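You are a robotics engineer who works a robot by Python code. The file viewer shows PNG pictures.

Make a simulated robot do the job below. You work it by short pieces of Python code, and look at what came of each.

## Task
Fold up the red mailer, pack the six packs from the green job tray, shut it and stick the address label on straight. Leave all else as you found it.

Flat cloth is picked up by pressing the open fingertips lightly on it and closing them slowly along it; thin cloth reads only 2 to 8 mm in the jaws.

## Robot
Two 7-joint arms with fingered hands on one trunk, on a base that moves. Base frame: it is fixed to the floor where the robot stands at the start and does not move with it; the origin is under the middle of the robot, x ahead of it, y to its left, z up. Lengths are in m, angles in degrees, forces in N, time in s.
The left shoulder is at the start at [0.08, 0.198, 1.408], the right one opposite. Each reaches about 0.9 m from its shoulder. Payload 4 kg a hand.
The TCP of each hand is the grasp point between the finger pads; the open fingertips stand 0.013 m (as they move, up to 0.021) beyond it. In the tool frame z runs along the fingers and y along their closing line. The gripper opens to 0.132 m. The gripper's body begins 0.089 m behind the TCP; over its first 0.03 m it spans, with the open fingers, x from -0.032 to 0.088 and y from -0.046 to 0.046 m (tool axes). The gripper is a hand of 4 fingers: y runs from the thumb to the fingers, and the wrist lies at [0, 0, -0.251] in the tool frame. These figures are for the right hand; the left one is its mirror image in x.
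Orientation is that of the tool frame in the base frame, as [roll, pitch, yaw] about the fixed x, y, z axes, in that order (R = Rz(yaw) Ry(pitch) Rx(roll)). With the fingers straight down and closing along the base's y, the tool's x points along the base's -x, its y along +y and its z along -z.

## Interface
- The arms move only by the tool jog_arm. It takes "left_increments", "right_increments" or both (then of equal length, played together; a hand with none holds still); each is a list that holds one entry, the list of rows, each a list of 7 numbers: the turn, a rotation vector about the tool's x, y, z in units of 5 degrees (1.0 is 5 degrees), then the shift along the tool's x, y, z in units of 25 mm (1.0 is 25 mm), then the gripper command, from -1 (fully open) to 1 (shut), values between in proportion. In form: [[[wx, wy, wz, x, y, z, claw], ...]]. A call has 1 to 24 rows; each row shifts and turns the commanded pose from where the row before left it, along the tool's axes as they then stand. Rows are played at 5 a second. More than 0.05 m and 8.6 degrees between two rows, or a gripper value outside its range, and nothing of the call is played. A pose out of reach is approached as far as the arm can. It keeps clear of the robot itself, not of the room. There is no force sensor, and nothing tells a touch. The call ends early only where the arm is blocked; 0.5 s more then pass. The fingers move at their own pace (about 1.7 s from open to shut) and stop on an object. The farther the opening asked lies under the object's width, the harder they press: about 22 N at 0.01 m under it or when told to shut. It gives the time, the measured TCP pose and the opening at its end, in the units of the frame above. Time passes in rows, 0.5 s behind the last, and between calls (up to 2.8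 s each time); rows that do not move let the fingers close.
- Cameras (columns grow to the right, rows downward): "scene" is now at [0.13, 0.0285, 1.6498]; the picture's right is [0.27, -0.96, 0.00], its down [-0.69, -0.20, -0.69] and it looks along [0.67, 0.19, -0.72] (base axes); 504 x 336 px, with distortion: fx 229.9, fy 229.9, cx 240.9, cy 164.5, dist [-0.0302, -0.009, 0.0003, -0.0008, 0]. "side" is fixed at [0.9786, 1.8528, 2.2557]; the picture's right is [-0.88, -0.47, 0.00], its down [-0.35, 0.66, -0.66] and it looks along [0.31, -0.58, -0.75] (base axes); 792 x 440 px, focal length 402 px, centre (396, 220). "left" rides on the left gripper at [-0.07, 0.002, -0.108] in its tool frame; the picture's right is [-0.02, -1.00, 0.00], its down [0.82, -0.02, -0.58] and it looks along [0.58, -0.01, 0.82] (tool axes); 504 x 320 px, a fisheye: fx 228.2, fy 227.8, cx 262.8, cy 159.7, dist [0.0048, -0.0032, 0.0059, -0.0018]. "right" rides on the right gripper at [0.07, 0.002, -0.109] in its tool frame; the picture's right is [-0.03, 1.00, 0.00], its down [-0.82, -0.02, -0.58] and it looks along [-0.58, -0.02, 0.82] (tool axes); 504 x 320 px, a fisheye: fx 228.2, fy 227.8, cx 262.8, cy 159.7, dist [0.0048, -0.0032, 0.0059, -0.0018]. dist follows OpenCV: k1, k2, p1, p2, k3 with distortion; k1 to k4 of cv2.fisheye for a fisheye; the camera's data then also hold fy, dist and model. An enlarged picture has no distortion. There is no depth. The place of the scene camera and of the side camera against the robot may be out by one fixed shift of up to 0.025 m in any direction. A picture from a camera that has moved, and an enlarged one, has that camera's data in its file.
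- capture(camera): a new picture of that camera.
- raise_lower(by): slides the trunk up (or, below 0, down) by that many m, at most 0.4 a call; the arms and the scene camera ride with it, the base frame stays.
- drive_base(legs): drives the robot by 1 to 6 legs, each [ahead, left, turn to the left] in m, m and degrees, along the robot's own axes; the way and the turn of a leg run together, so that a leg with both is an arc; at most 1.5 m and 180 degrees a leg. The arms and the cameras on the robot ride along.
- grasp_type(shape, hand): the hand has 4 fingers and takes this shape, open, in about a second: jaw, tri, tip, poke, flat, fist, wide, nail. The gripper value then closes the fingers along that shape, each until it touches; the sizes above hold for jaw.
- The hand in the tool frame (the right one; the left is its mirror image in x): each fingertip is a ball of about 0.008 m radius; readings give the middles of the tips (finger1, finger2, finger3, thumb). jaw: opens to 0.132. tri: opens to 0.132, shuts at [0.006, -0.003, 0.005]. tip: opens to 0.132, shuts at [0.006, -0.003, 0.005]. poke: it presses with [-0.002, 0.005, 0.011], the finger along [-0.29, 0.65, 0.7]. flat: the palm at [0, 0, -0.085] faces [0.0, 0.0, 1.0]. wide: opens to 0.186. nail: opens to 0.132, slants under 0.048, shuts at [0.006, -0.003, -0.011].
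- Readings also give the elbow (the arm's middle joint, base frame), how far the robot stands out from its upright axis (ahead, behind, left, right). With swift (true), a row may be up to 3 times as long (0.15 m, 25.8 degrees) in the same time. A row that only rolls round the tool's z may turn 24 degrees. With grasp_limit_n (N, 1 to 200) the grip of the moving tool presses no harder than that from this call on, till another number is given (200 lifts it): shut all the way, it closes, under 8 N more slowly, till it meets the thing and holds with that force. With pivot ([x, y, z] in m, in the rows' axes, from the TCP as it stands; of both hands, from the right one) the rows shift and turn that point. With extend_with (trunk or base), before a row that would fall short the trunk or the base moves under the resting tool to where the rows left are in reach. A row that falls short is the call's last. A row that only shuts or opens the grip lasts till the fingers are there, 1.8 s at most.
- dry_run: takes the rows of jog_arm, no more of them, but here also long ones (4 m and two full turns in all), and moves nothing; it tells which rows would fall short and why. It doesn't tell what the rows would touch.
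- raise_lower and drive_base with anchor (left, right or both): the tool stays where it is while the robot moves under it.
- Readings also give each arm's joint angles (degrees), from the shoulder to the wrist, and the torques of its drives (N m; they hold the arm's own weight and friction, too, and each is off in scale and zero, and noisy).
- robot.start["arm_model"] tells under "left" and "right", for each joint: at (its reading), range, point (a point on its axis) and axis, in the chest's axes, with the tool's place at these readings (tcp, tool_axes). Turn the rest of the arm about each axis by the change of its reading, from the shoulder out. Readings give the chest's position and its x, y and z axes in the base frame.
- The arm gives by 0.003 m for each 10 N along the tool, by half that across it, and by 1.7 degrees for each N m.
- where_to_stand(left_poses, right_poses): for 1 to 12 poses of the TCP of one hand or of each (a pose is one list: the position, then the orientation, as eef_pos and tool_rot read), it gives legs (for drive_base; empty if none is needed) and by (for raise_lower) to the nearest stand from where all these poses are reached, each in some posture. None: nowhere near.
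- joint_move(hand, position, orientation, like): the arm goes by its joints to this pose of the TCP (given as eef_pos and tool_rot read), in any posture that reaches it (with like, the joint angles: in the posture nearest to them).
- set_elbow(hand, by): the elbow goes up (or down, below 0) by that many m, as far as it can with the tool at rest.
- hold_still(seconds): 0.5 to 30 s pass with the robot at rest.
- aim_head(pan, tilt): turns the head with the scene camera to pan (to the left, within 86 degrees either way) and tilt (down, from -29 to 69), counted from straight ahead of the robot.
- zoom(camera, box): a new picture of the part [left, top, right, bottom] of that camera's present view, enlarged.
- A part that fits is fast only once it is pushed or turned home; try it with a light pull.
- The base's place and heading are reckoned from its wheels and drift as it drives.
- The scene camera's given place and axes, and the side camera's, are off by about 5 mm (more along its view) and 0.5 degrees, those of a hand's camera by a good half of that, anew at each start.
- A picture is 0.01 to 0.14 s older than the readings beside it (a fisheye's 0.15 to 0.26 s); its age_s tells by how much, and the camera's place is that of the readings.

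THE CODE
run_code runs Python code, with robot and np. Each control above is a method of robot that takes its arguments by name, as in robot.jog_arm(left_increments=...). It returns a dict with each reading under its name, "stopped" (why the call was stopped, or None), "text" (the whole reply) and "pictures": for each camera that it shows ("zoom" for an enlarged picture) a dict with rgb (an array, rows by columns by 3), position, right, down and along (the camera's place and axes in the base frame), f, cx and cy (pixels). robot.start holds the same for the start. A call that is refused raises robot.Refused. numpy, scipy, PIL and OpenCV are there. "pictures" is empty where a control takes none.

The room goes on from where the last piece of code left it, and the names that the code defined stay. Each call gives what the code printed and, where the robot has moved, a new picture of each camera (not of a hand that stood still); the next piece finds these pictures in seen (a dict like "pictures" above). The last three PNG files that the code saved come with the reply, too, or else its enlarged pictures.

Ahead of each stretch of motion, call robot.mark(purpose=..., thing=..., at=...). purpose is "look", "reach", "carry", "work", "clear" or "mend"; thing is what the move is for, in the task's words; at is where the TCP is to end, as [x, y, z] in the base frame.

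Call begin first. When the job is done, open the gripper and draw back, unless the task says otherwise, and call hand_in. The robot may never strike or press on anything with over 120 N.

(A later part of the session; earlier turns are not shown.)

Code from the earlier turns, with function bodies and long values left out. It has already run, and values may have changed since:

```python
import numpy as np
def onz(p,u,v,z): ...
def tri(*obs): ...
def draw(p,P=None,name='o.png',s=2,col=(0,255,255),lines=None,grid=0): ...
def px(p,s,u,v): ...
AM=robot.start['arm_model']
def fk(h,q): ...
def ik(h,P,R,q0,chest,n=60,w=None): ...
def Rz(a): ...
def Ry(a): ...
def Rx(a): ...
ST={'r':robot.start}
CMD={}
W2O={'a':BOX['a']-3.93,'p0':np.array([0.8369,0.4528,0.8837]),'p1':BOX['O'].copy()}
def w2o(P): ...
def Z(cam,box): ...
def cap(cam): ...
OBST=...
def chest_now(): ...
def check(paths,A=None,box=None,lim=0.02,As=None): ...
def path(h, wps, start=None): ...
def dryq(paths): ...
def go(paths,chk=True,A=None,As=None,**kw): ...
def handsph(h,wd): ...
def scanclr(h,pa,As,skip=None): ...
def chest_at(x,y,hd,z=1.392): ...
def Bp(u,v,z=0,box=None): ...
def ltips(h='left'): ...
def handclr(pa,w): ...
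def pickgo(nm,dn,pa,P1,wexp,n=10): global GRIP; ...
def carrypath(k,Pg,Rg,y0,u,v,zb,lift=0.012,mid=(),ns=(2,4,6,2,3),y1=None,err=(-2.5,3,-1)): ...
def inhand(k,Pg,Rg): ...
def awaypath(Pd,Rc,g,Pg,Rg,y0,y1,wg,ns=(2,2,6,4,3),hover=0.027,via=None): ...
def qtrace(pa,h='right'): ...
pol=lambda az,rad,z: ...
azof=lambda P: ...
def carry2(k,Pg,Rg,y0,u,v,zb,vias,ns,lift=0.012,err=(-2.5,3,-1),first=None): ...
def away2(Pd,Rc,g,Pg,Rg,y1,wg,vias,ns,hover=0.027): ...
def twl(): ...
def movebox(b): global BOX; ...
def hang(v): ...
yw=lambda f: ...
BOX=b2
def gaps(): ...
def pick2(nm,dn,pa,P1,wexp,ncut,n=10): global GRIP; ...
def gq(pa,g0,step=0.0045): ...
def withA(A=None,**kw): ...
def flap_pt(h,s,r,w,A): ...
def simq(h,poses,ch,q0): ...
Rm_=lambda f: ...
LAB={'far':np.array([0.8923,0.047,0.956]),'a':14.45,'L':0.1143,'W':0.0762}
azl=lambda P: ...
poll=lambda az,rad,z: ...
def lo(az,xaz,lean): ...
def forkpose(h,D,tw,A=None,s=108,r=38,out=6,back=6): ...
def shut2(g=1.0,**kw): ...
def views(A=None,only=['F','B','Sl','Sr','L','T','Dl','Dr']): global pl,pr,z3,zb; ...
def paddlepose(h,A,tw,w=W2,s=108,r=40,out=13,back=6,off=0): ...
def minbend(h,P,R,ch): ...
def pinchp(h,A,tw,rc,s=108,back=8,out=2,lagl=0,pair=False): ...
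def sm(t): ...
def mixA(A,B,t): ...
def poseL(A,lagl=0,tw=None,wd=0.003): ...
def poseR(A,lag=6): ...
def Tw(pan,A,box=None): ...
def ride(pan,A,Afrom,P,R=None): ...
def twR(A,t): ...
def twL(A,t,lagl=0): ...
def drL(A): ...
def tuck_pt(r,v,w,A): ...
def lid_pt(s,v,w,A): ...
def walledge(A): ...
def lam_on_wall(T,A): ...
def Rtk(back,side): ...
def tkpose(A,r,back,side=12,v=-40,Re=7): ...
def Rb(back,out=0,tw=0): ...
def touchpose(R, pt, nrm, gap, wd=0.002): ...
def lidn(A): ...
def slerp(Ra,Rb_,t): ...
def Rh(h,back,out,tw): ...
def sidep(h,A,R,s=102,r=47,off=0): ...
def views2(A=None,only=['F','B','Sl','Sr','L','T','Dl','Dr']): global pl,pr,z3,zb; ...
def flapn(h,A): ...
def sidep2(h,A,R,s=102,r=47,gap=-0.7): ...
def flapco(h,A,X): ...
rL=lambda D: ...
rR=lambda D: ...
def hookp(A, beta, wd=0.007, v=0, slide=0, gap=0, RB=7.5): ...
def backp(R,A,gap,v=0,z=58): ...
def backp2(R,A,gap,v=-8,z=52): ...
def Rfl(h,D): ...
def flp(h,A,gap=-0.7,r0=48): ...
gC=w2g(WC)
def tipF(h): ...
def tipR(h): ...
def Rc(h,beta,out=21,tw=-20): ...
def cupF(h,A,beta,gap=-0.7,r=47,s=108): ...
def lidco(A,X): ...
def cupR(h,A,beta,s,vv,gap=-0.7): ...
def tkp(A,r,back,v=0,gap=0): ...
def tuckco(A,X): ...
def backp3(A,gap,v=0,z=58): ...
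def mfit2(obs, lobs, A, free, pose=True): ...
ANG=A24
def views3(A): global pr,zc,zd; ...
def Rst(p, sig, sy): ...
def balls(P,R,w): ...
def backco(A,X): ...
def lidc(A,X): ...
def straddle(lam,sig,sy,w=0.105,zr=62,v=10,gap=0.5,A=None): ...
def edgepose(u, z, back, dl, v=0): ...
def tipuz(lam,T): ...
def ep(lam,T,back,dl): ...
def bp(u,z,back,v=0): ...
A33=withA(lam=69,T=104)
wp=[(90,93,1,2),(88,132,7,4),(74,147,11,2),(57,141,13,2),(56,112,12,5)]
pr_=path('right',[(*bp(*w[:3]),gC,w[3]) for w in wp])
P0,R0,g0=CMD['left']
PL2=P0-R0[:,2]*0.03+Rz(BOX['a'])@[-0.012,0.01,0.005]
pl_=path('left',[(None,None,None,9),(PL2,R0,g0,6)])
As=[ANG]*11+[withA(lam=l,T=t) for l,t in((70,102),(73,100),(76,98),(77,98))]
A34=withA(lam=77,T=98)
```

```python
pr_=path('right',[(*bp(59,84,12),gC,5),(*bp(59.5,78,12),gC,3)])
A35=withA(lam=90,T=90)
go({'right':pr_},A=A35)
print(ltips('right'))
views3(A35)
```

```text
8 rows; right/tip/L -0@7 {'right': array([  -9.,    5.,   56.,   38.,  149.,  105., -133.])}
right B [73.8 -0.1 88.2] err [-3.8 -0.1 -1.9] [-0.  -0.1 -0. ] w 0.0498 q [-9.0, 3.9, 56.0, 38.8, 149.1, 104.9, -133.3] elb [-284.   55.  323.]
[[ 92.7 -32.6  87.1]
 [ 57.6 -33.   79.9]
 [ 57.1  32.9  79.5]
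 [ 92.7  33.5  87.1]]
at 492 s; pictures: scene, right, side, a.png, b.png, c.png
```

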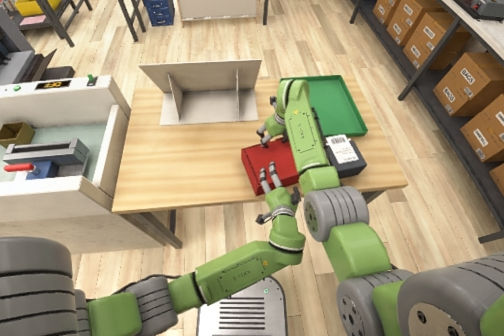

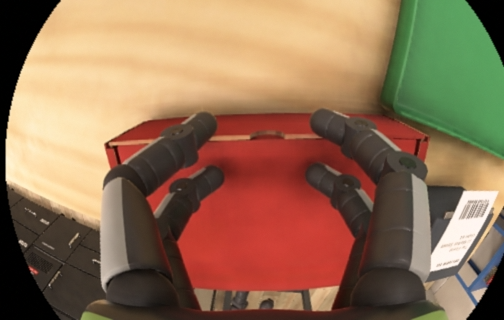

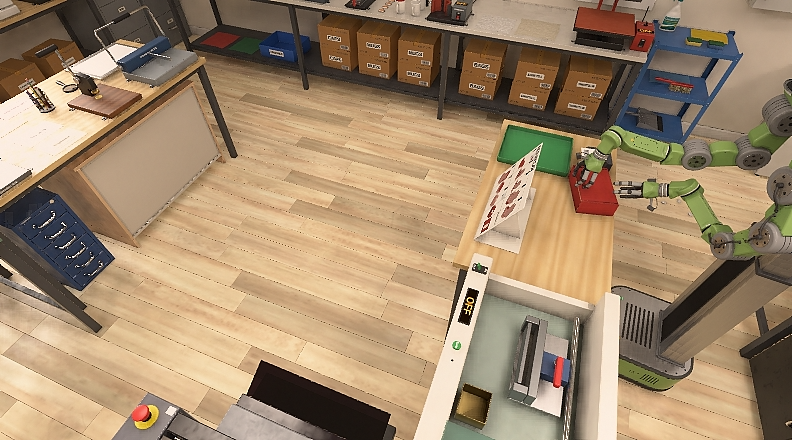

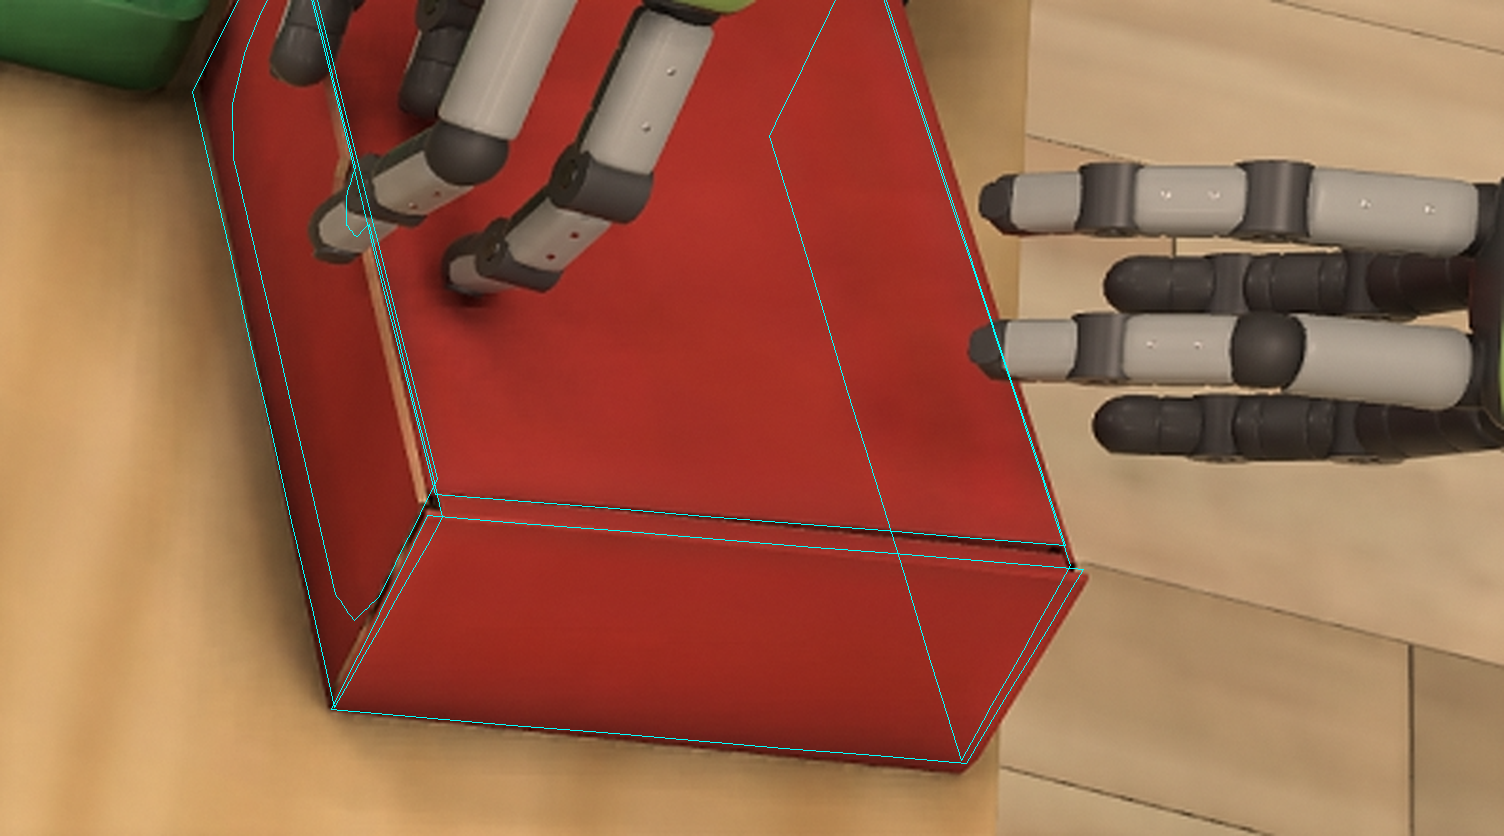

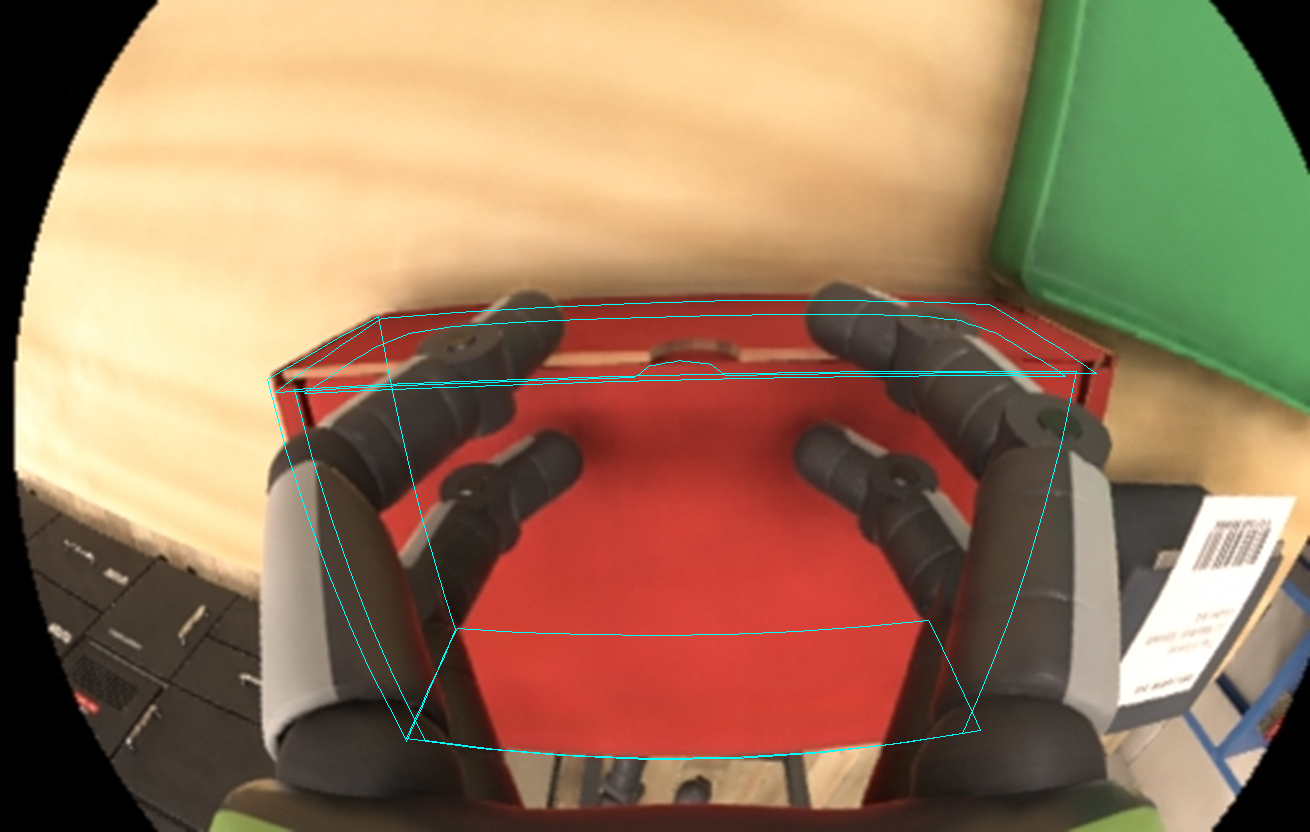

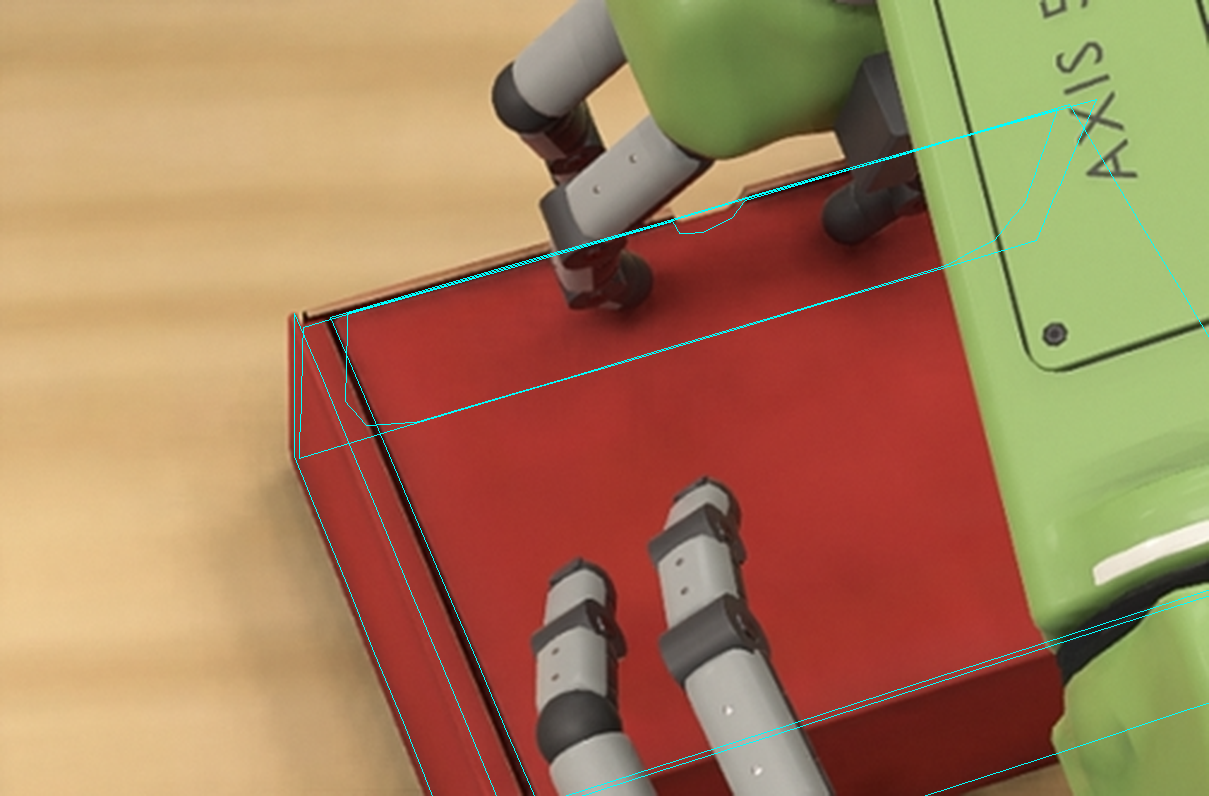

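```python
ANG.update(withA(lam=90,T=90,F=91.5))
print(LAB); print({k:(np.round(v[0],3) if isinstance(v,(list,tuple)) else v) for k,v in OBST.items()})
print({k:v for k,v in ST['r'].items() if k not in('pictures','text') and 'joint' not in k and 'finger' not in k})
z1=Z('scene',[315,122,385,188]);draw(z1,None,'a.png',2.2)
z2=Z('right',[400,170,504,300]);draw(z2,None,'b.png',2.6)
z3=Z('side',[570,135,626,175]);draw(z3,None,'c.png',1.9)
```

```text
{'far': array([0.8943, 0.051 , 0.956 ]), 'a': 14.45, 'L': 0.1143, 'W': 0.0762}
{'table': array([0.982, 0.342, 0.861]), 'machine': array([0.86, 1.4 , 0.5 ]), 'card': array([1.11 , 0.534, 1.013]), 'cardbase': array([1.11 , 0.534, 0.883]), 'label': array([0.81 , 0.027, 0.918]), 'tray': array([1.115, 0.039, 0.899])}
{'stopped': None, 'time': 491.9, 'left_eef_pos': [0.6961, 0.2711, 0.9775], 'left_tool_rot': [-126.8, -38.0, -69.0], 'left_gripper_width': 0.1049, 'left_shape': 'jaw', 'left_elbow': [0.3372, 0.5612, 1.1236], 'right_eef_pos': [0.8651, 0.2841, 0.9723], 'right_tool_rot': [180.0, -12.1, 21.0], 'right_gripper_width': 0.0498, 'right_shape': 'jaw', 'right_elbow': [0.5114, 0.2075, 1.2075], 'trunk travel left (down, up)': [-0.839, 0.001], 'robot x, y, heading': [0.259, 0.3773, 1.3], 'stands out': [0.674, 0.275, 0.34, 0.276], 'chest position': [0.2589, 0.3737, 1.4279], 'chest axes': [[0.9997, 0.0259, -0.0016], [-0.0259, 0.9997, 0.0002], [0.0016, -0.0001, 1.0]], 'head pan, tilt': [0.1, 60.0]}
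at 492 s; pictures: a.png, b.png, c.png
```

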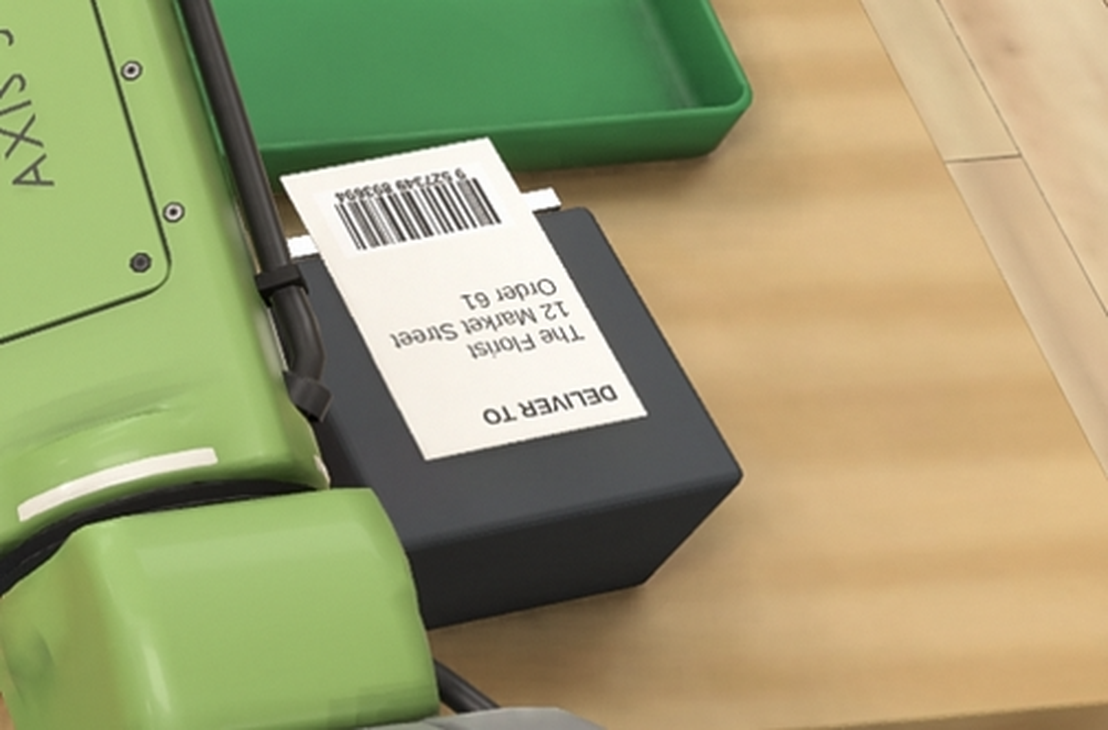

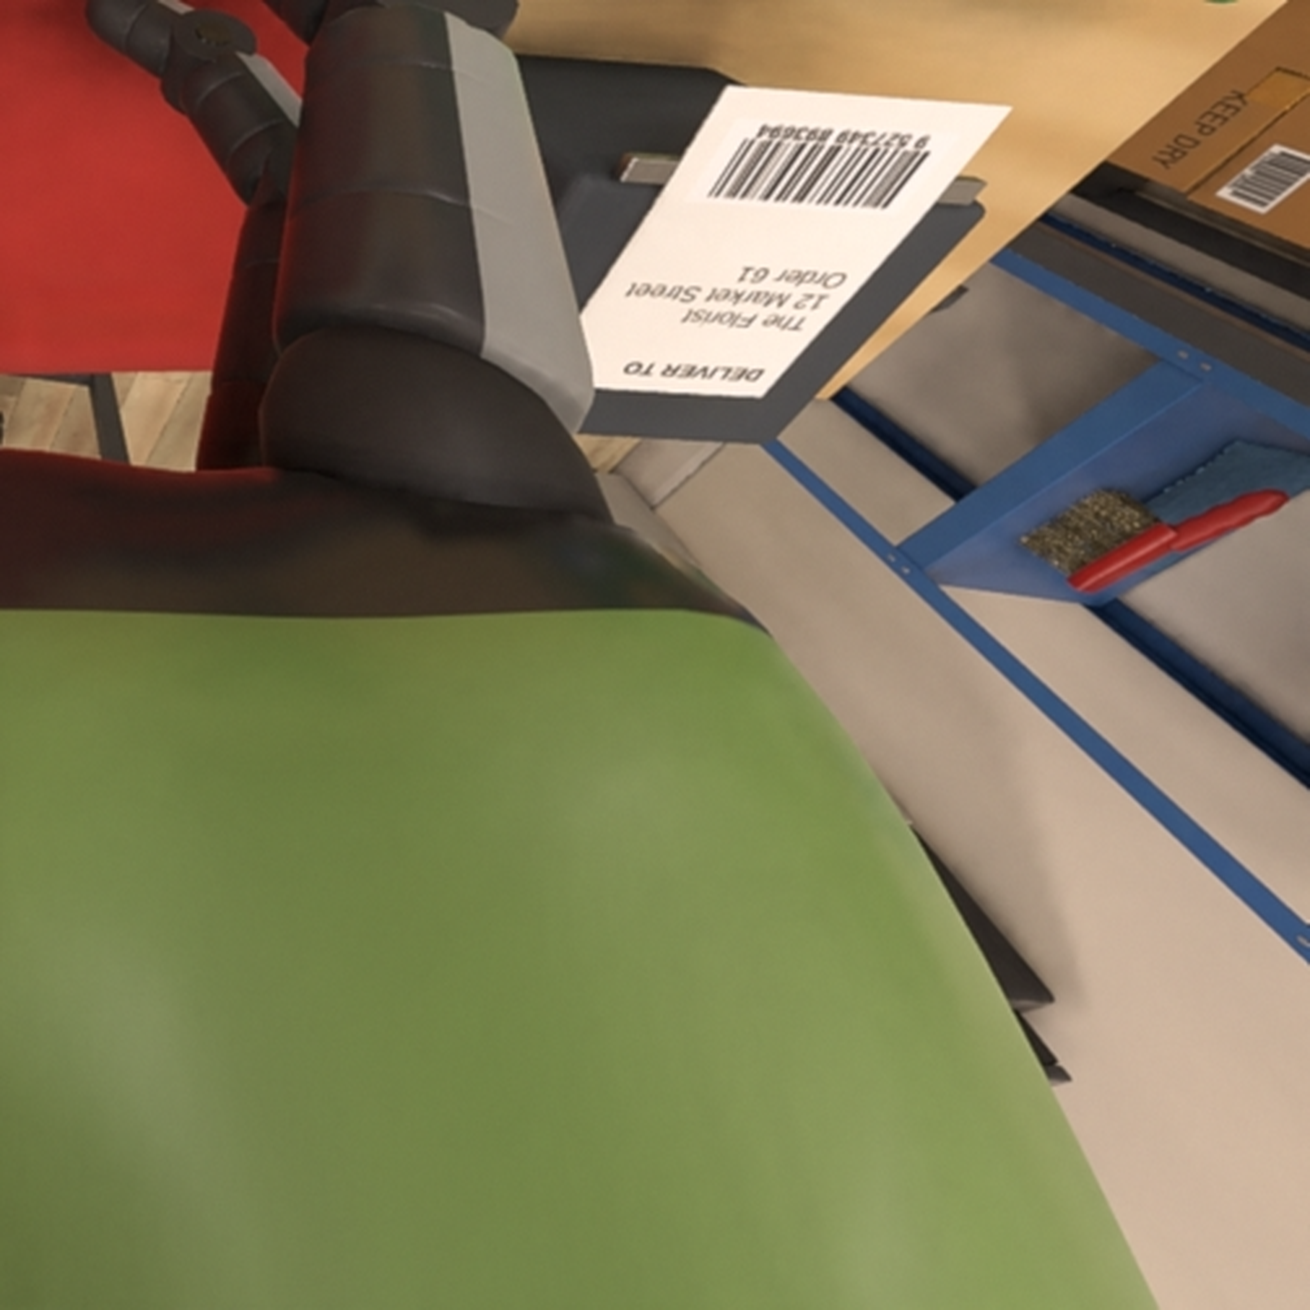

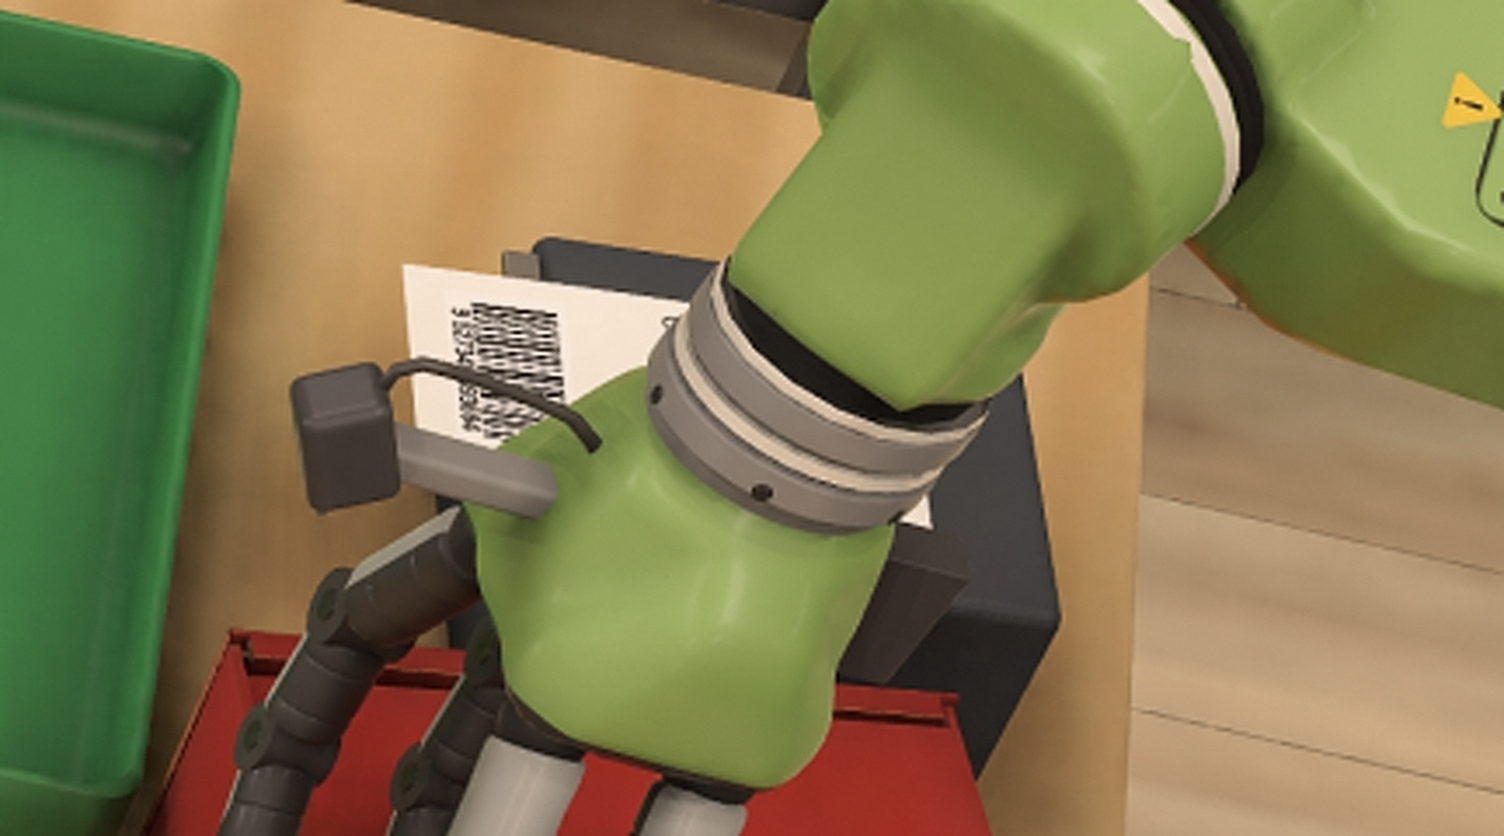

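```python
def T3(*o):
    X,e=tri(*[px(*k) for k in o]);return np.round(X,4),np.round(np.array(e)*1000,1)
print('FL',T3((z1,2.2,281,176),(z2,2.6,727,86)))
print('FR',T3((z1,2.2,489,138),(z2,2.6,1013,106),(z3,1.9,403,264)))
print('NR',T3((z1,2.2,648,415),(z2,2.6,762,397)))
print('NL',T3((z1,2.2,426,460),(z3,1.9,931,528)))
print('barR',T3((z1,2.2,553,188),(z2,2.6,985,183),(z3,1.9,503,252)))
print('dispFR',T3((z1,2.2,590,208),(z2,2.6,985,207),(z3,1.9,538,238)))
print('trayR',T3((z1,2.2,748,92),(z3,1.9,236,80)))
for nm,c in dict(FL=(281,176),FR=(489,138),NR=(648,415),NL=(426,460)).items(): print(nm,np.round(onz(*px(z1,2.2,*c),0.956),4))
for c in((300,150),(740,108)): print('rim',np.round(onz(*px(z1,2.2,*c),0.913),4))
for c in((236,100),(140,770)): print('rim',np.round(onz(*px(z3,1.9,*c),0.913),4))
print(np.round(handsph('right',0.0)*1000,1).tolist());print(np.round(handsph('right',0.02)*1000,1)[:8].tolist());print(OBST,W2O)
```

```text
FL (array([0.891 , 0.0871, 0.9533]), array([0.5, 0.5]))
FR (array([0.9077, 0.0147, 0.9552]), array([0.2, 3.6, 3.6]))
NR (array([ 0.7997, -0.0165,  0.953 ]), array([1.1, 1.1]))
NL (array([0.7763, 0.0609, 0.9592]), array([0.6, 0.6]))
barR (array([ 0.8872, -0.0032,  0.9543]), array([0.3, 3.2, 3.4]))
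dispFR (array([ 0.8807, -0.0151,  0.9525]), array([0.4, 3.2, 3.4]))
trayR (array([ 0.9563, -0.0988,  0.9198]), array([3.5, 3.5]))
FL [0.8883 0.0887 0.956 ]
FR [0.9069 0.0153 0.956 ]
NR [ 0.7968 -0.0138  0.956 ]
NL [0.7776 0.0599 0.956 ]
rim [0.9333 0.0615 0.913 ]
rim [ 0.9581 -0.1021  0.913 ]
rim [ 0.9528 -0.0951  0.913 ]
rim [0.9187 0.1713 0.913 ]
[[18.0, 8.0, 5.0, 8.5], [18.0, 13.0, -5.6, 8.5], [18.0, 17.9, -16.3, 9.5], [18.0, 26.8, -30.2, 9.5], [18.0, 35.7, -44.1, 10.5], [18.0, 34.8, -59.4, 10.5], [18.0, 33.9, -74.7, 10.5], [10.0, 24.0, -110.0, 24.0], [18.0, -8.0, 5.0, 8.5], [18.0, -13.0, -5.6, 8.5], [18.0, -17.9, -16.3, 9.5], [18.0, -26.8, -30.2, 9.5], [18.0, -35.7, -44.1, 10.5], [18.0, -34.8, -59.4, 10.5], [18.0, -33.9, -74.7, 10.5], [10.0, -24.0, -110.0, 24.0], [-18.0, 8.0, 5.0, 8.5], [-18.0, 13.0, -5.6, 8.5], [-18.0, 17.9, -16.3, 9.5], [-18.0, 26.8, -30.2, 9.5], [-18.0, 35.7, -44.1, 10.5], [-18.0, 34.8, -59.4, 10.5], [-18.0, 33.9, -74.7, 10.5], [-10.0, 24.0, -110.0, 24.0], [-18.0, -8.0, 5.0, 8.5], [-18.0, -13.0, -5.6, 8.5], [-18.0, -17.9, -16.3, 9.5], [-18.0, -26.8, -30.2, 9.5], [-18.0, -35.7, -44.1, 10.5], [-18.0, -34.8, -59.4, 10.5], [-18.0, -33.9, -74.7, 10.5], [-10.0, -24.0, -110.0, 24.0], [0.0, 0.0, -150.0, 36.0], [0.0, 0.0, -200.0, 40.0], [0.0, 0.0, -250.0, 55.0], [74.0, 0.0, -116.0, 18.0], [50.0, 0.0, -118.0, 8.0], [-38.0, 0.0, -122.0, 16.0]]
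[[18.0, 18.0, 5.0, 8.5], [18.0, 23.0, -5.6, 8.5], [18.0, 27.9, -16.3, 9.5], [18.0, 35.8, -30.8, 9.5], [18.0, 43.7, -45.3, 10.5], [18.0, 40.2, -60.2, 10.5], [18.0, 36.6, -75.1, 10.5], [10.0, 24.0, -110.0, 24.0]]
{'table': ([0.982, 0.342, 0.861], 6.6, [0.308, 0.545, 0.02]), 'machine': ([0.86, 1.4, 0.5], 6.6, [0.29, 0.503, 0.525]), 'card': ([1.11, 0.534, 1.013], 5, [0.06, 0.212, 0.133]), 'cardbase': ([1.11, 0.534, 0.883], 5, [0.1, 0.212, 0.002]), 'label': ([0.81, 0.027000000000000003, 0.918], 14, [0.062, 0.052, 0.039]), 'tray': ([1.115, 0.03900000000000001, 0.899], 6.6, [0.175, 0.165, 0.018])} {'a': 0.3483775690151858, 'p0': array([0.8369, 0.4528, 0.8837]), 'p1': array([0.8343, 0.4581, 0.8821])}
at 492 s; pictures: none, as the robot has not moved
```

```python
LAB.update(far=np.array([0.8976,0.052,0.955]),a=14.5)
def Lp(s,t=0,z=0): return LAB['far']+Rz(LAB['a'])@np.array([-s,t,z])/1000
def Rlab(a,beta=0,tilt=0,roll=0):
    # label frame: long axis at azimuth a; hand from the right, camera in front; roll lifts the pinched end, tilt lifts the wrist
    R=np.c_[[1,0,0],[0,0,-1],[0,1,0]].astype(float)
    return Rz(a)@Ry(-roll)@Rz(beta)@Rx(-tilt)@R
BALL=np.array([-0.018,0,0.005])
def pin(X,R): return X-R@BALL,R
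PP1=pin(Lp(12),Rlab(14.5,4,4));PP0=pin(Lp(8,-70,4),Rlab(14.5,4,6));PP2=pin(Lp(-15,0,60),Rlab(14.5,4,4,28));PP3=pin(Bp(31,5,74+51),Rlab(BOX['a'],4,4,30))
RLp=Rst(35,0,-1);LP=[(Bp(-75,10,150),RLp),(Bp(-45,5,82),RLp),(Bp(55,5,82),RLp)]
qL=np.array(ST['r']['left_joint angles']);qR=np.array(ST['r']['right_joint angles'])
def chain(h,poses,ch,q0):
    q=np.array(q0,float);p,R,_,_=fk(h,q);p=ch[0]+ch[1]@p;R=ch[1]@R;out=[]
    for P2,R2 in poses:
        for t in np.linspace(0,1,9)[1:]: q,e,a,pts=ik(h,p+(P2-p)*t,slerp(R,R2,t),q,ch)
        p,R=P2,R2;out.append((np.round(q).astype(int).tolist(),round(e*1000+a)))
    return out
for x,y,hd,z in((0.36,0.0,28,1.43),(0.40,0.03,28,1.43),(0.36,0.03,28,1.33),(0.36,0.08,20,1.28),(0.33,0.1,20,1.2),(0.38,0.15,20,1.25)):
    ch=chest_at(x,y,hd,z);print(x,y,hd,z)
    print('  R',chain('right',[PP0,PP1,PP2,PP3],ch,qR));print('  L',chain('left',LP,ch,qL))
print(AM['right']['range'],AM['left']['range'])
```

```text
0.36 0.0 28 1.43
  R [([44, 34, -17, 62, 163, 163, -171], 72), ([39, 30, -17, 67, 163, 163, -171], 103), ([40, 30, -17, 84, 163, 163, -171], 133), ([11, 32, -17, 100, 163, 163, -171], 165)]
  L [([-34, -49, 66, 93, 13, -94, -126], 0), ([-32, -40, 57, 83, 8, -81, -130], 0), ([-25, -19, 53, 65, 11, -79, -138], 0)]
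0.4 0.03 28 1.43
  R [([44, 29, -18, 74, 163, 163, -171], 37), ([42, 25, -18, 75, 163, 163, -171], 81), ([42, 24, -18, 96, 163, 163, -171], 109), ([14, 26, -18, 108, 163, 163, -171], 160)]
  L [([-42, -56, 65, 100, 9, -95, -117], 0), ([-39, -47, 57, 89, 5, -83, -122], 0), ([-30, -28, 55, 73, 9, -81, -132], 0)]
0.36 0.03 28 1.33
  R [([44, 47, -25, 56, 163, 158, -171], 128), ([36, 42, -25, 72, 163, 163, -171], 97), ([41, 37, -23, 102, 163, 163, -171], 130), ([12, 40, -23, 111, 163, 163, -171], 137)]
  L [([-40, -48, 78, 95, 21, -117, -114], 0), ([-38, -41, 68, 89, 15, -103, -120], 0), ([-30, -20, 64, 70, 17, -99, -129], 0)]
0.36 0.08 20 1.28
  R [([37, 18, 58, 8, 163, 163, -171], 50), ([32, 10, 63, 12, 163, 163, -171], 63), ([33, 35, -7, 97, 163, 163, -171], 123), ([8, 35, -7, 104, 163, 163, -171], 139)]
  L [([-45, -50, 87, 96, 24, -133, -97], 0), ([-41, -44, 74, 93, 17, -118, -106], 0), ([-30, -24, 70, 76, 19, -112, -117], 0)]
0.33 0.1 20 1.2
  R [([38, 30, 55, 3, 163, 163, -171], 72), ([32, 20, 67, 3, 163, 163, -171], 76), ([29, 18, 68, 27, 163, 163, -171], 80), ([11, 42, -1, 98, 163, 163, -171], 152)]
  L [([-46, -29, 91, 84, 44, -162, -80], 0), ([-43, -20, 67, 94, 35, -148, -92], 0), ([-32, -1, 57, 82, 32, -136, -106], 0)]
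0.38 0.15 20 1.25
  R [([45, 13, 65, 3, 163, 158, -171], 111), ([38, 2, 80, 3, 163, 163, -171], 63), ([35, -1, 77, 33, 163, 163, -171], 84), ([19, 30, -6, 110, 163, 163, -171], 185)]
  L [([-60, -44, 93, 87, 29, -150, -76], 0), ([-56, -38, 76, 90, 20, -134, -88], 0), ([-42, -21, 70, 78, 20, -125, -103], 0)]
[[-107.0, 107.0], [-66.0, 124.0], [-26.0, 95.0], [2.0, 147.0], [-164.0, 164.0], [-164.0, 164.0], [-172.0, 172.0]] [[-107.0, 107.0], [-66.0, 124.0], [-26.0, 95.0], [2.0, 147.0], [-164.0, 164.0], [-164.0, 164.0], [-172.0, 172.0]]
at 492 s; pictures: none, as the robot has not moved
```

```python
rng=np.random.default_rng(0)
def branches(h,P,R,ch,n=40):
    rg=np.array(AM[h]['range']);out=[]
    for i in range(n):
        q0=np.r_[0,10,40,40,rng.uniform(rg[4:,0],rg[4:,1])]
        q,e,a,_=ik(h,P,R,q0,ch,n=120)
        if e<0.001 and a<0.5 and not any(np.abs(q[4:]-o[4:]).max()<50 for o in out):out.append(q)
    return out
for x,y,hd,z in((0.40,-0.12,28,1.43),(0.38,-0.15,28,1.33),(0.42,-0.08,30,1.43)):
    ch=chest_at(x,y,hd,z);print(x,y,hd,z)
    for q in branches('right',*PP1,ch,20):
        print('  R',chain('right',[PP0,PP1,PP2,PP3],ch,q))
    print('  L',chain('left',LP,ch,qL))
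```

```text
0.4 -0.12 28 1.43
  R [([28, 25, 24, 4, 118, -126, 95], 0), ([19, 22, 25, 6, 120, -117, 91], 0), ([19, 6, 46, 17, 121, -116, 79], 0), ([-11, 22, 29, 15, 117, -87, 62], 0)]
  R [([28, 29, -4, 40, -151, 131, -165], 0), ([19, 26, -4, 42, -138, 119, -157], 0), ([19, 18, 3, 60, -136, 118, -167], 0), ([-11, 30, -1, 46, -117, 87, -159], 0)]
  L [([-4, -54, 67, 96, 27, -88, -157], 0), ([-6, -45, 59, 85, 22, -76, -160], 0), ([-6, -22, 56, 66, 22, -77, -160], 0)]
0.38 -0.15 28 1.33
  R [([24, 9, 56, 4, 124, -127, 112], 0), ([16, 7, 55, 7, 122, -116, 107], 0), ([16, 2, 63, 17, 121, -114, 91], 0), ([-12, 19, 46, 14, 112, -86, 75], 0)]
  R [([24, 27, -9, 70, -145, 131, -142], 0), ([16, 26, -10, 70, -134, 118, -134], 0), ([16, 25, -5, 79, -134, 116, -148], 0), ([-12, 36, -8, 65, -122, 87, -141], 0)]
  L [([0, -49, 81, 92, 39, -109, -151], 0), ([-2, -41, 71, 85, 32, -96, -156], 0), ([-3, -17, 66, 64, 30, -93, -156], 0)]
0.42 -0.08 30 1.43
  R [([36, 14, 37, 4, 121, -135, 101], 0), ([27, 8, 39, 8, 121, -125, 97], 0), ([26, -4, 55, 20, 124, -124, 84], 0), ([-6, 3, 46, 21, 116, -90, 68], 0)]
  R [([36, 26, -12, 55, -161, 143, -171], 0), ([27, 23, -12, 59, -146, 129, -159], 0), ([26, 19, -11, 77, -142, 128, -170], 0), ([-6, 24, -12, 70, -121, 91, -154], 0)]
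  L [([-14, -60, 66, 101, 22, -86, -149], 0), ([-15, -50, 58, 90, 17, -75, -152], 0), ([-13, -28, 57, 71, 19, -77, -154], 0)]
at 492 s; pictures: none, as the robot has not moved
```

```python
pl=cap('left');pc=cap('scene');ps=Z('side',[560,100,792,400])
def boxlines(o):
    c,a,hs=o;C=[w2o(c)+Rz(a+W2O['a'])@(np.array(hs)*[sx,sy,1]) for sx,sy in((1,1),(1,-1),(-1,-1),(-1,1),(1,1))]
    return [C]+[[k,k*[1,1,0]] for k in C[:4]]
TL=boxlines(OBST['table']);print(np.round(TL[0],3))
draw(pl,None,'a.png',2.6,lines=TL);draw(pc,None,'b.png',2.6,lines=TL);draw(ps,None,'c.png',1.5,lines=TL)
for c in((630,712),(517,800),(745,800),(535,735),(728,735)):print([np.round(onz(*px(pc,2.6,*c),z)[:2],3) for z in(0.2,0.3)])
```

```text
[[ 1.22   0.926  0.879]
 [ 1.352 -0.156  0.879]
 [ 0.74  -0.23   0.879]
 [ 0.608  0.852  0.879]
 [ 1.22   0.926  0.879]]
[array([0.485, 0.383]), array([0.476, 0.383])]
[array([0.308, 0.611]), array([0.312, 0.595])]
[array([0.325, 0.141]), array([0.327, 0.157])]
[array([0.432, 0.587]), array([0.427, 0.573])]
[array([0.446, 0.171]), array([0.44 , 0.185])]
at 492 s; pictures: a.png, b.png, c.png
```

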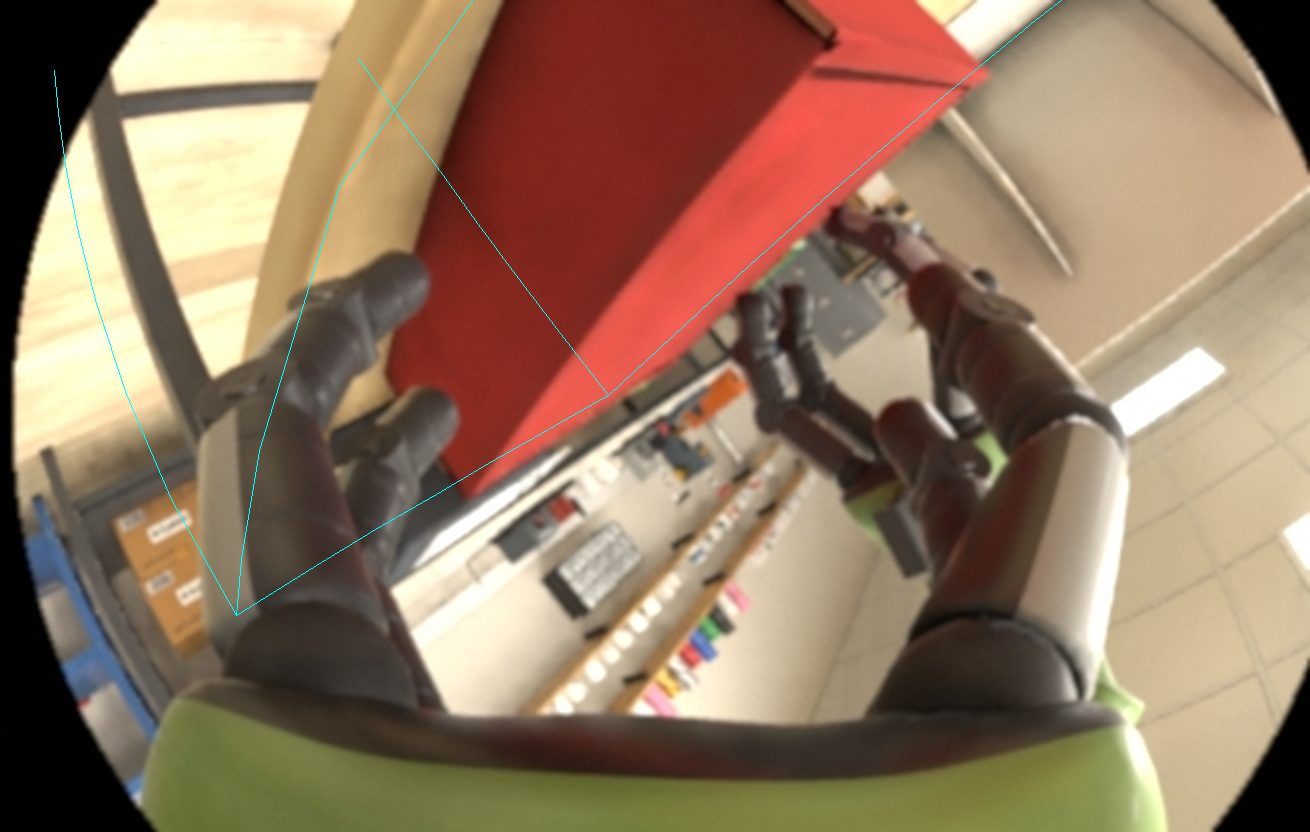

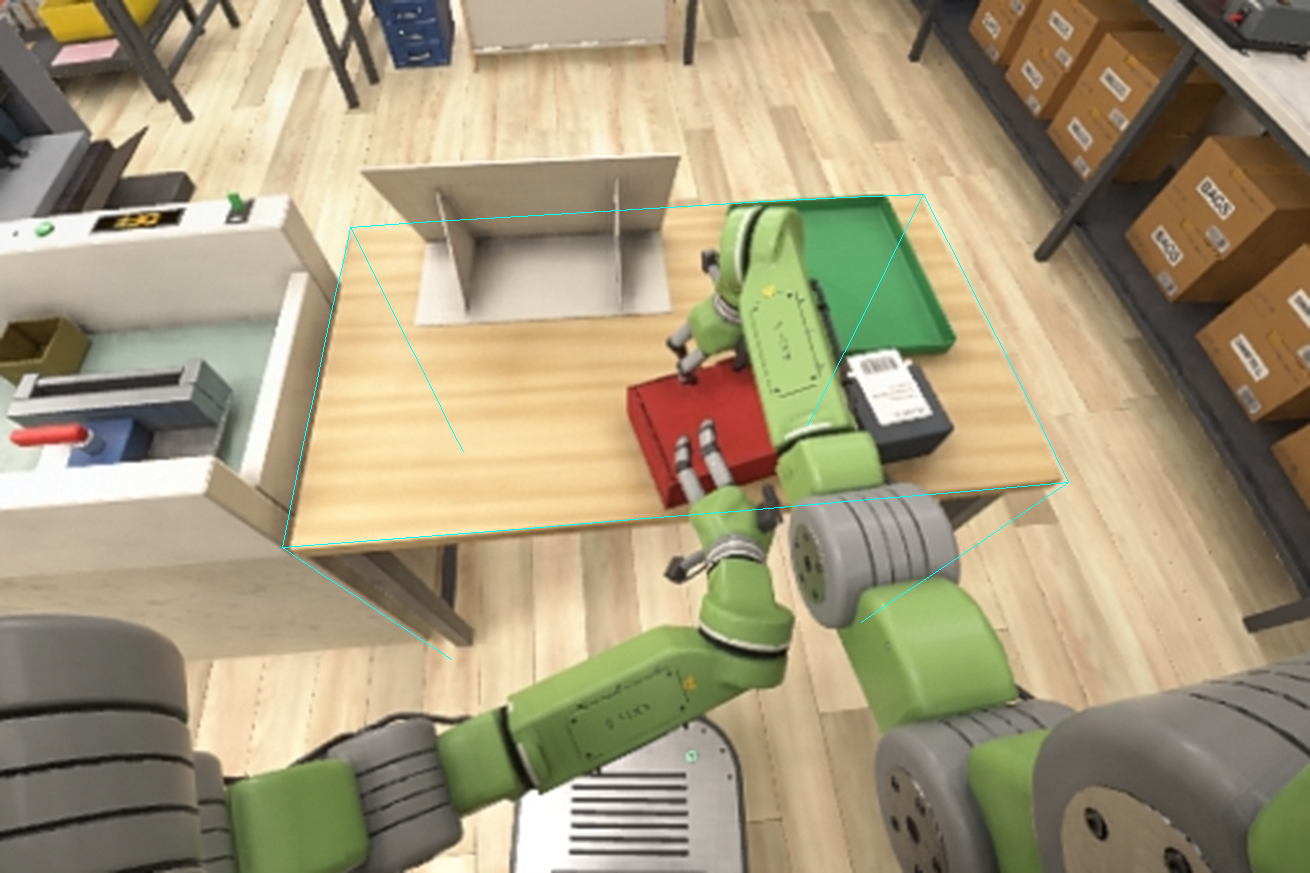

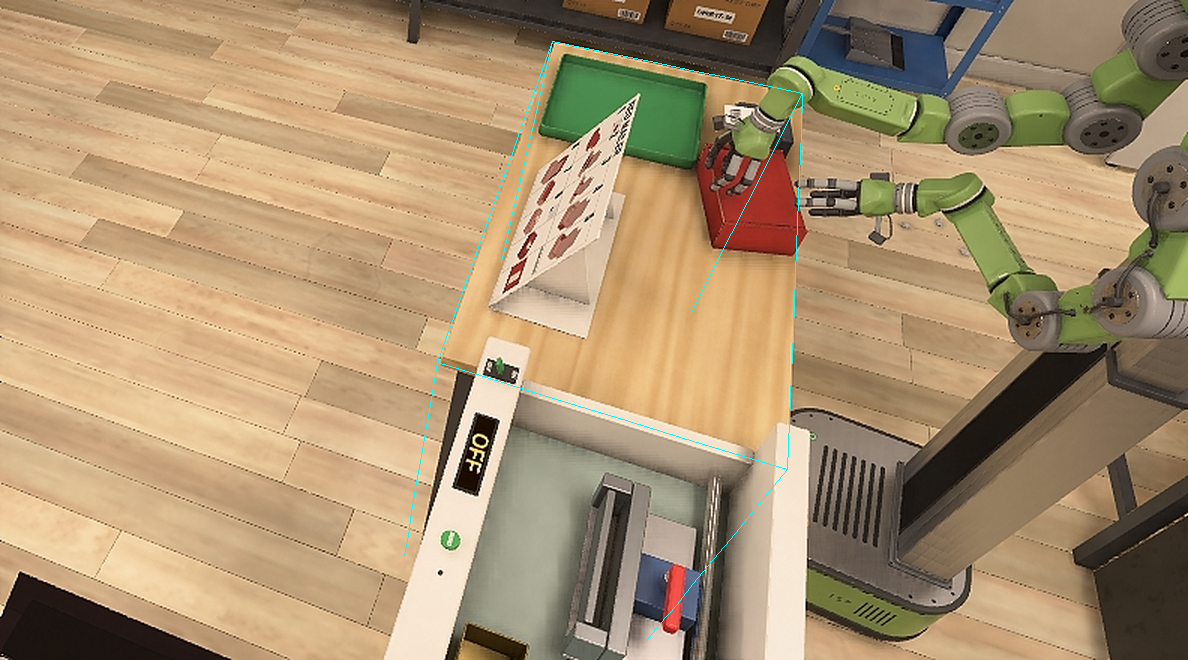

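```python
ps0=cap('side')
for c in((1283,295),(1180,250)): print('rack',np.round(onz(*px(ps0,1.9,*c),0),2))
def Rlv(back): # left hand, closing axis along v, camera at the rear
    z=np.array([0,0,-1.]);x=np.array([1.,0,0]);return Rz(BOX['a'])@Ry(-back)@np.c_[x,np.cross(z,x),z]
def lpose(u,v,z,back): R=Rlv(back);return Bp(u,v,z)-R@np.array([0.018,0,0.005]),R
LP=[lpose(-70,15,150,-3),lpose(-45,5,82,-5),lpose(55,5,82,-5)]
for x,y,hd,z in((0.40,-0.14,24,1.43),(0.40,-0.14,30,1.43),(0.40,-0.14,26,1.36),(0.41,-0.11,28,1.40)):
    ch=chest_at(x,y,hd,z);print(x,y,hd,z);sh=ch[0]+ch[1]@np.array(AM['right']['point'][1])
    print('  reach',[round(float(np.linalg.norm(P-0.251*R[:,2]-sh)),3) for P,R in(PP0,PP1,PP2,PP3)])
    print('  R',chain('right',[PP0,PP1,PP2,PP3],ch,[20,22,10,30,120,-120,90]))
    print('  L',chain('left',LP,ch,qL))
```

```text
rack [ 0.13 -1.63  0.  ]
rack [ 0.59 -1.76  0.  ]
0.4 -0.14 24 1.43
  reach [0.638, 0.64, 0.6, 0.64]
  R [([20, 30, 7, 22, 120, -123, 100], 0), ([11, 30, 5, 23, 121, -113, 95], 0), ([11, 16, 19, 42, 121, -112, 85], 0), ([-17, 39, 2, 25, 117, -85, 61], 0)]
  L [([3, -30, 86, 54, 60, -148, -36], 0), ([1, -18, 69, 51, 51, -137, -43], 0), ([0, 12, 50, 35, 46, -128, -48], 0)]
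0.4 -0.14 30 1.43
  reach [0.627, 0.627, 0.586, 0.623]
  R [([28, 21, 14, 28, 122, -127, 106], 0), ([19, 20, 12, 29, 122, -116, 100], 0), ([19, 10, 22, 46, 122, -115, 88], 0), ([-10, 27, 11, 34, 115, -85, 67], 0)]
  L [([-4, -24, 83, 50, 60, -148, -35], 0), ([-6, -12, 66, 48, 51, -136, -42], 0), ([-6, 19, 44, 32, 44, -125, -49], 0)]
0.4 -0.14 26 1.36
  reach [0.588, 0.587, 0.552, 0.594]
  R [([23, 10, 28, 39, 127, -130, 123], 0), ([14, 9, 27, 41, 124, -117, 115], 0), ([14, 6, 31, 52, 123, -115, 100], 0), ([-15, 21, 22, 42, 111, -85, 81], 0)]
  L [([1, -27, 94, 49, 73, -163, -22], 14), ([-1, -16, 77, 50, 67, -156, -27], 0), ([-2, 15, 53, 40, 59, -147, -34], 0)]
0.41 -0.11 28 1.4
  reach [0.602, 0.599, 0.559, 0.589]
  R [([29, 11, 24, 35, 128, -135, 118], 0), ([20, 9, 23, 38, 125, -122, 111], 0), ([20, 4, 29, 51, 125, -120, 97], 0), ([-10, 15, 22, 45, 112, -87, 78], 0)]
  L [([-5, -31, 89, 56, 71, -161, -20], 0), ([-7, -18, 67, 59, 62, -151, -28], 0), ([-7, 11, 48, 45, 55, -141, -35], 0)]
at 492 s; pictures: none, as the robot has not moved
```

```python
LP=[lpose(-60,15,140,30),lpose(-45,5,82,35),lpose(55,5,82,35)]
for x,y,hd,z in((0.41,-0.13,32,1.43),(0.40,-0.14,36,1.43),(0.40,-0.16,34,1.43)):
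    ch=chest_at(x,y,hd,z);print(x,y,hd,z);sh=ch[0]+ch[1]@np.array(AM['right']['point'][1])
    print('  reach',[round(float(np.linalg.norm(P-0.251*R[:,2]-sh)),3) for P,R in(PP0,PP1,PP2,PP3)])
    print('  R',chain('right',[PP0,PP1,PP2,PP3],ch,[20,22,10,30,120,-120,90]))
    print('  L',chain('left',LP,ch,qL))
def jpath(h,q0,q1,ch,n=21):
    out=[]
    for t in np.linspace(0,1,n):
        p,R,_,_=fk(h,np.array(q0)*(1-t)+np.array(q1)*t);out.append((ch[0]+ch[1]@p,ch[1]@R))
    return out
ch=chest_at(0.40,-0.14,35,1.43)
for q0 in([-9,0,62,42,147,112,-135],[5,-10,62,50,140,70,-110]):
    J=jpath('right',q0,[30,12,20,40,122,-128,105],ch);Ps=np.array([p for p,R in J]);d=Ps[-1]-Ps[0];t=np.clip((Ps-Ps[0])@d/(d@d),0,1)
    print(np.round(Ps[::2],2).tolist(),np.linalg.norm(Ps-Ps[0]-t[:,None]*d,axis=1).max())
```

```text
0.41 -0.13 32 1.43
  reach [0.617, 0.616, 0.573, 0.606]
  R [([32, 15, 18, 32, 124, -131, 110], 0), ([23, 13, 17, 34, 123, -119, 104], 0), ([23, 5, 25, 49, 123, -118, 91], 0), ([-8, 19, 16, 40, 114, -85, 71], 0)]
  L [([-5, -47, 64, 93, 32, -96, -66], 0), ([-7, -43, 53, 90, 24, -77, -72], 0), ([-8, -22, 51, 72, 24, -77, -71], 0)]
0.4 -0.14 36 1.43
  reach [0.618, 0.616, 0.574, 0.606]
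  R [([36, 16, 18, 31, 124, -131, 110], 0), ([27, 14, 17, 34, 123, -119, 104], 0), ([27, 6, 25, 49, 123, -118, 91], 0), ([-4, 19, 16, 40, 114, -86, 71], 0)]
  L [([-9, -41, 64, 87, 33, -97, -66], 0), ([-11, -38, 53, 85, 24, -77, -72], 0), ([-12, -16, 49, 66, 23, -77, -72], 0)]
0.4 -0.16 34 1.43
  reach [0.621, 0.622, 0.581, 0.622]
  R [([31, 18, 16, 30, 122, -126, 107], 0), ([22, 17, 14, 32, 121, -115, 100], 0), ([22, 8, 23, 48, 121, -113, 88], 0), ([-8, 26, 12, 34, 114, -83, 67], 0)]
  L [([-3, -41, 65, 86, 34, -97, -70], 0), ([-5, -38, 54, 84, 27, -78, -77], 0), ([-7, -16, 50, 65, 25, -77, -75], 0)]
[[0.94, 0.12, 1.01], [1.05, 0.09, 1.01], [1.14, 0.07, 1.03], [1.2, 0.05, 1.07], [1.22, 0.05, 1.11], [1.22, 0.06, 1.14], [1.19, 0.08, 1.15], [1.14, 0.09, 1.13], [1.07, 0.09, 1.1], [0.99, 0.06, 1.04], [0.92, 0.01, 0.98]] 0.3148992696650774
[[1.13, -0.02, 1.05], [1.18, -0.03, 1.08], [1.21, -0.03, 1.11], [1.22, -0.02, 1.14], [1.22, 0.01, 1.15], [1.19, 0.03, 1.16], [1.15, 0.06, 1.15], [1.1, 0.07, 1.12], [1.04, 0.07, 1.08], [0.98, 0.05, 1.03], [0.92, 0.01, 0.98]] 0.14045988908329882
at 492 s; pictures: none, as the robot has not moved
```

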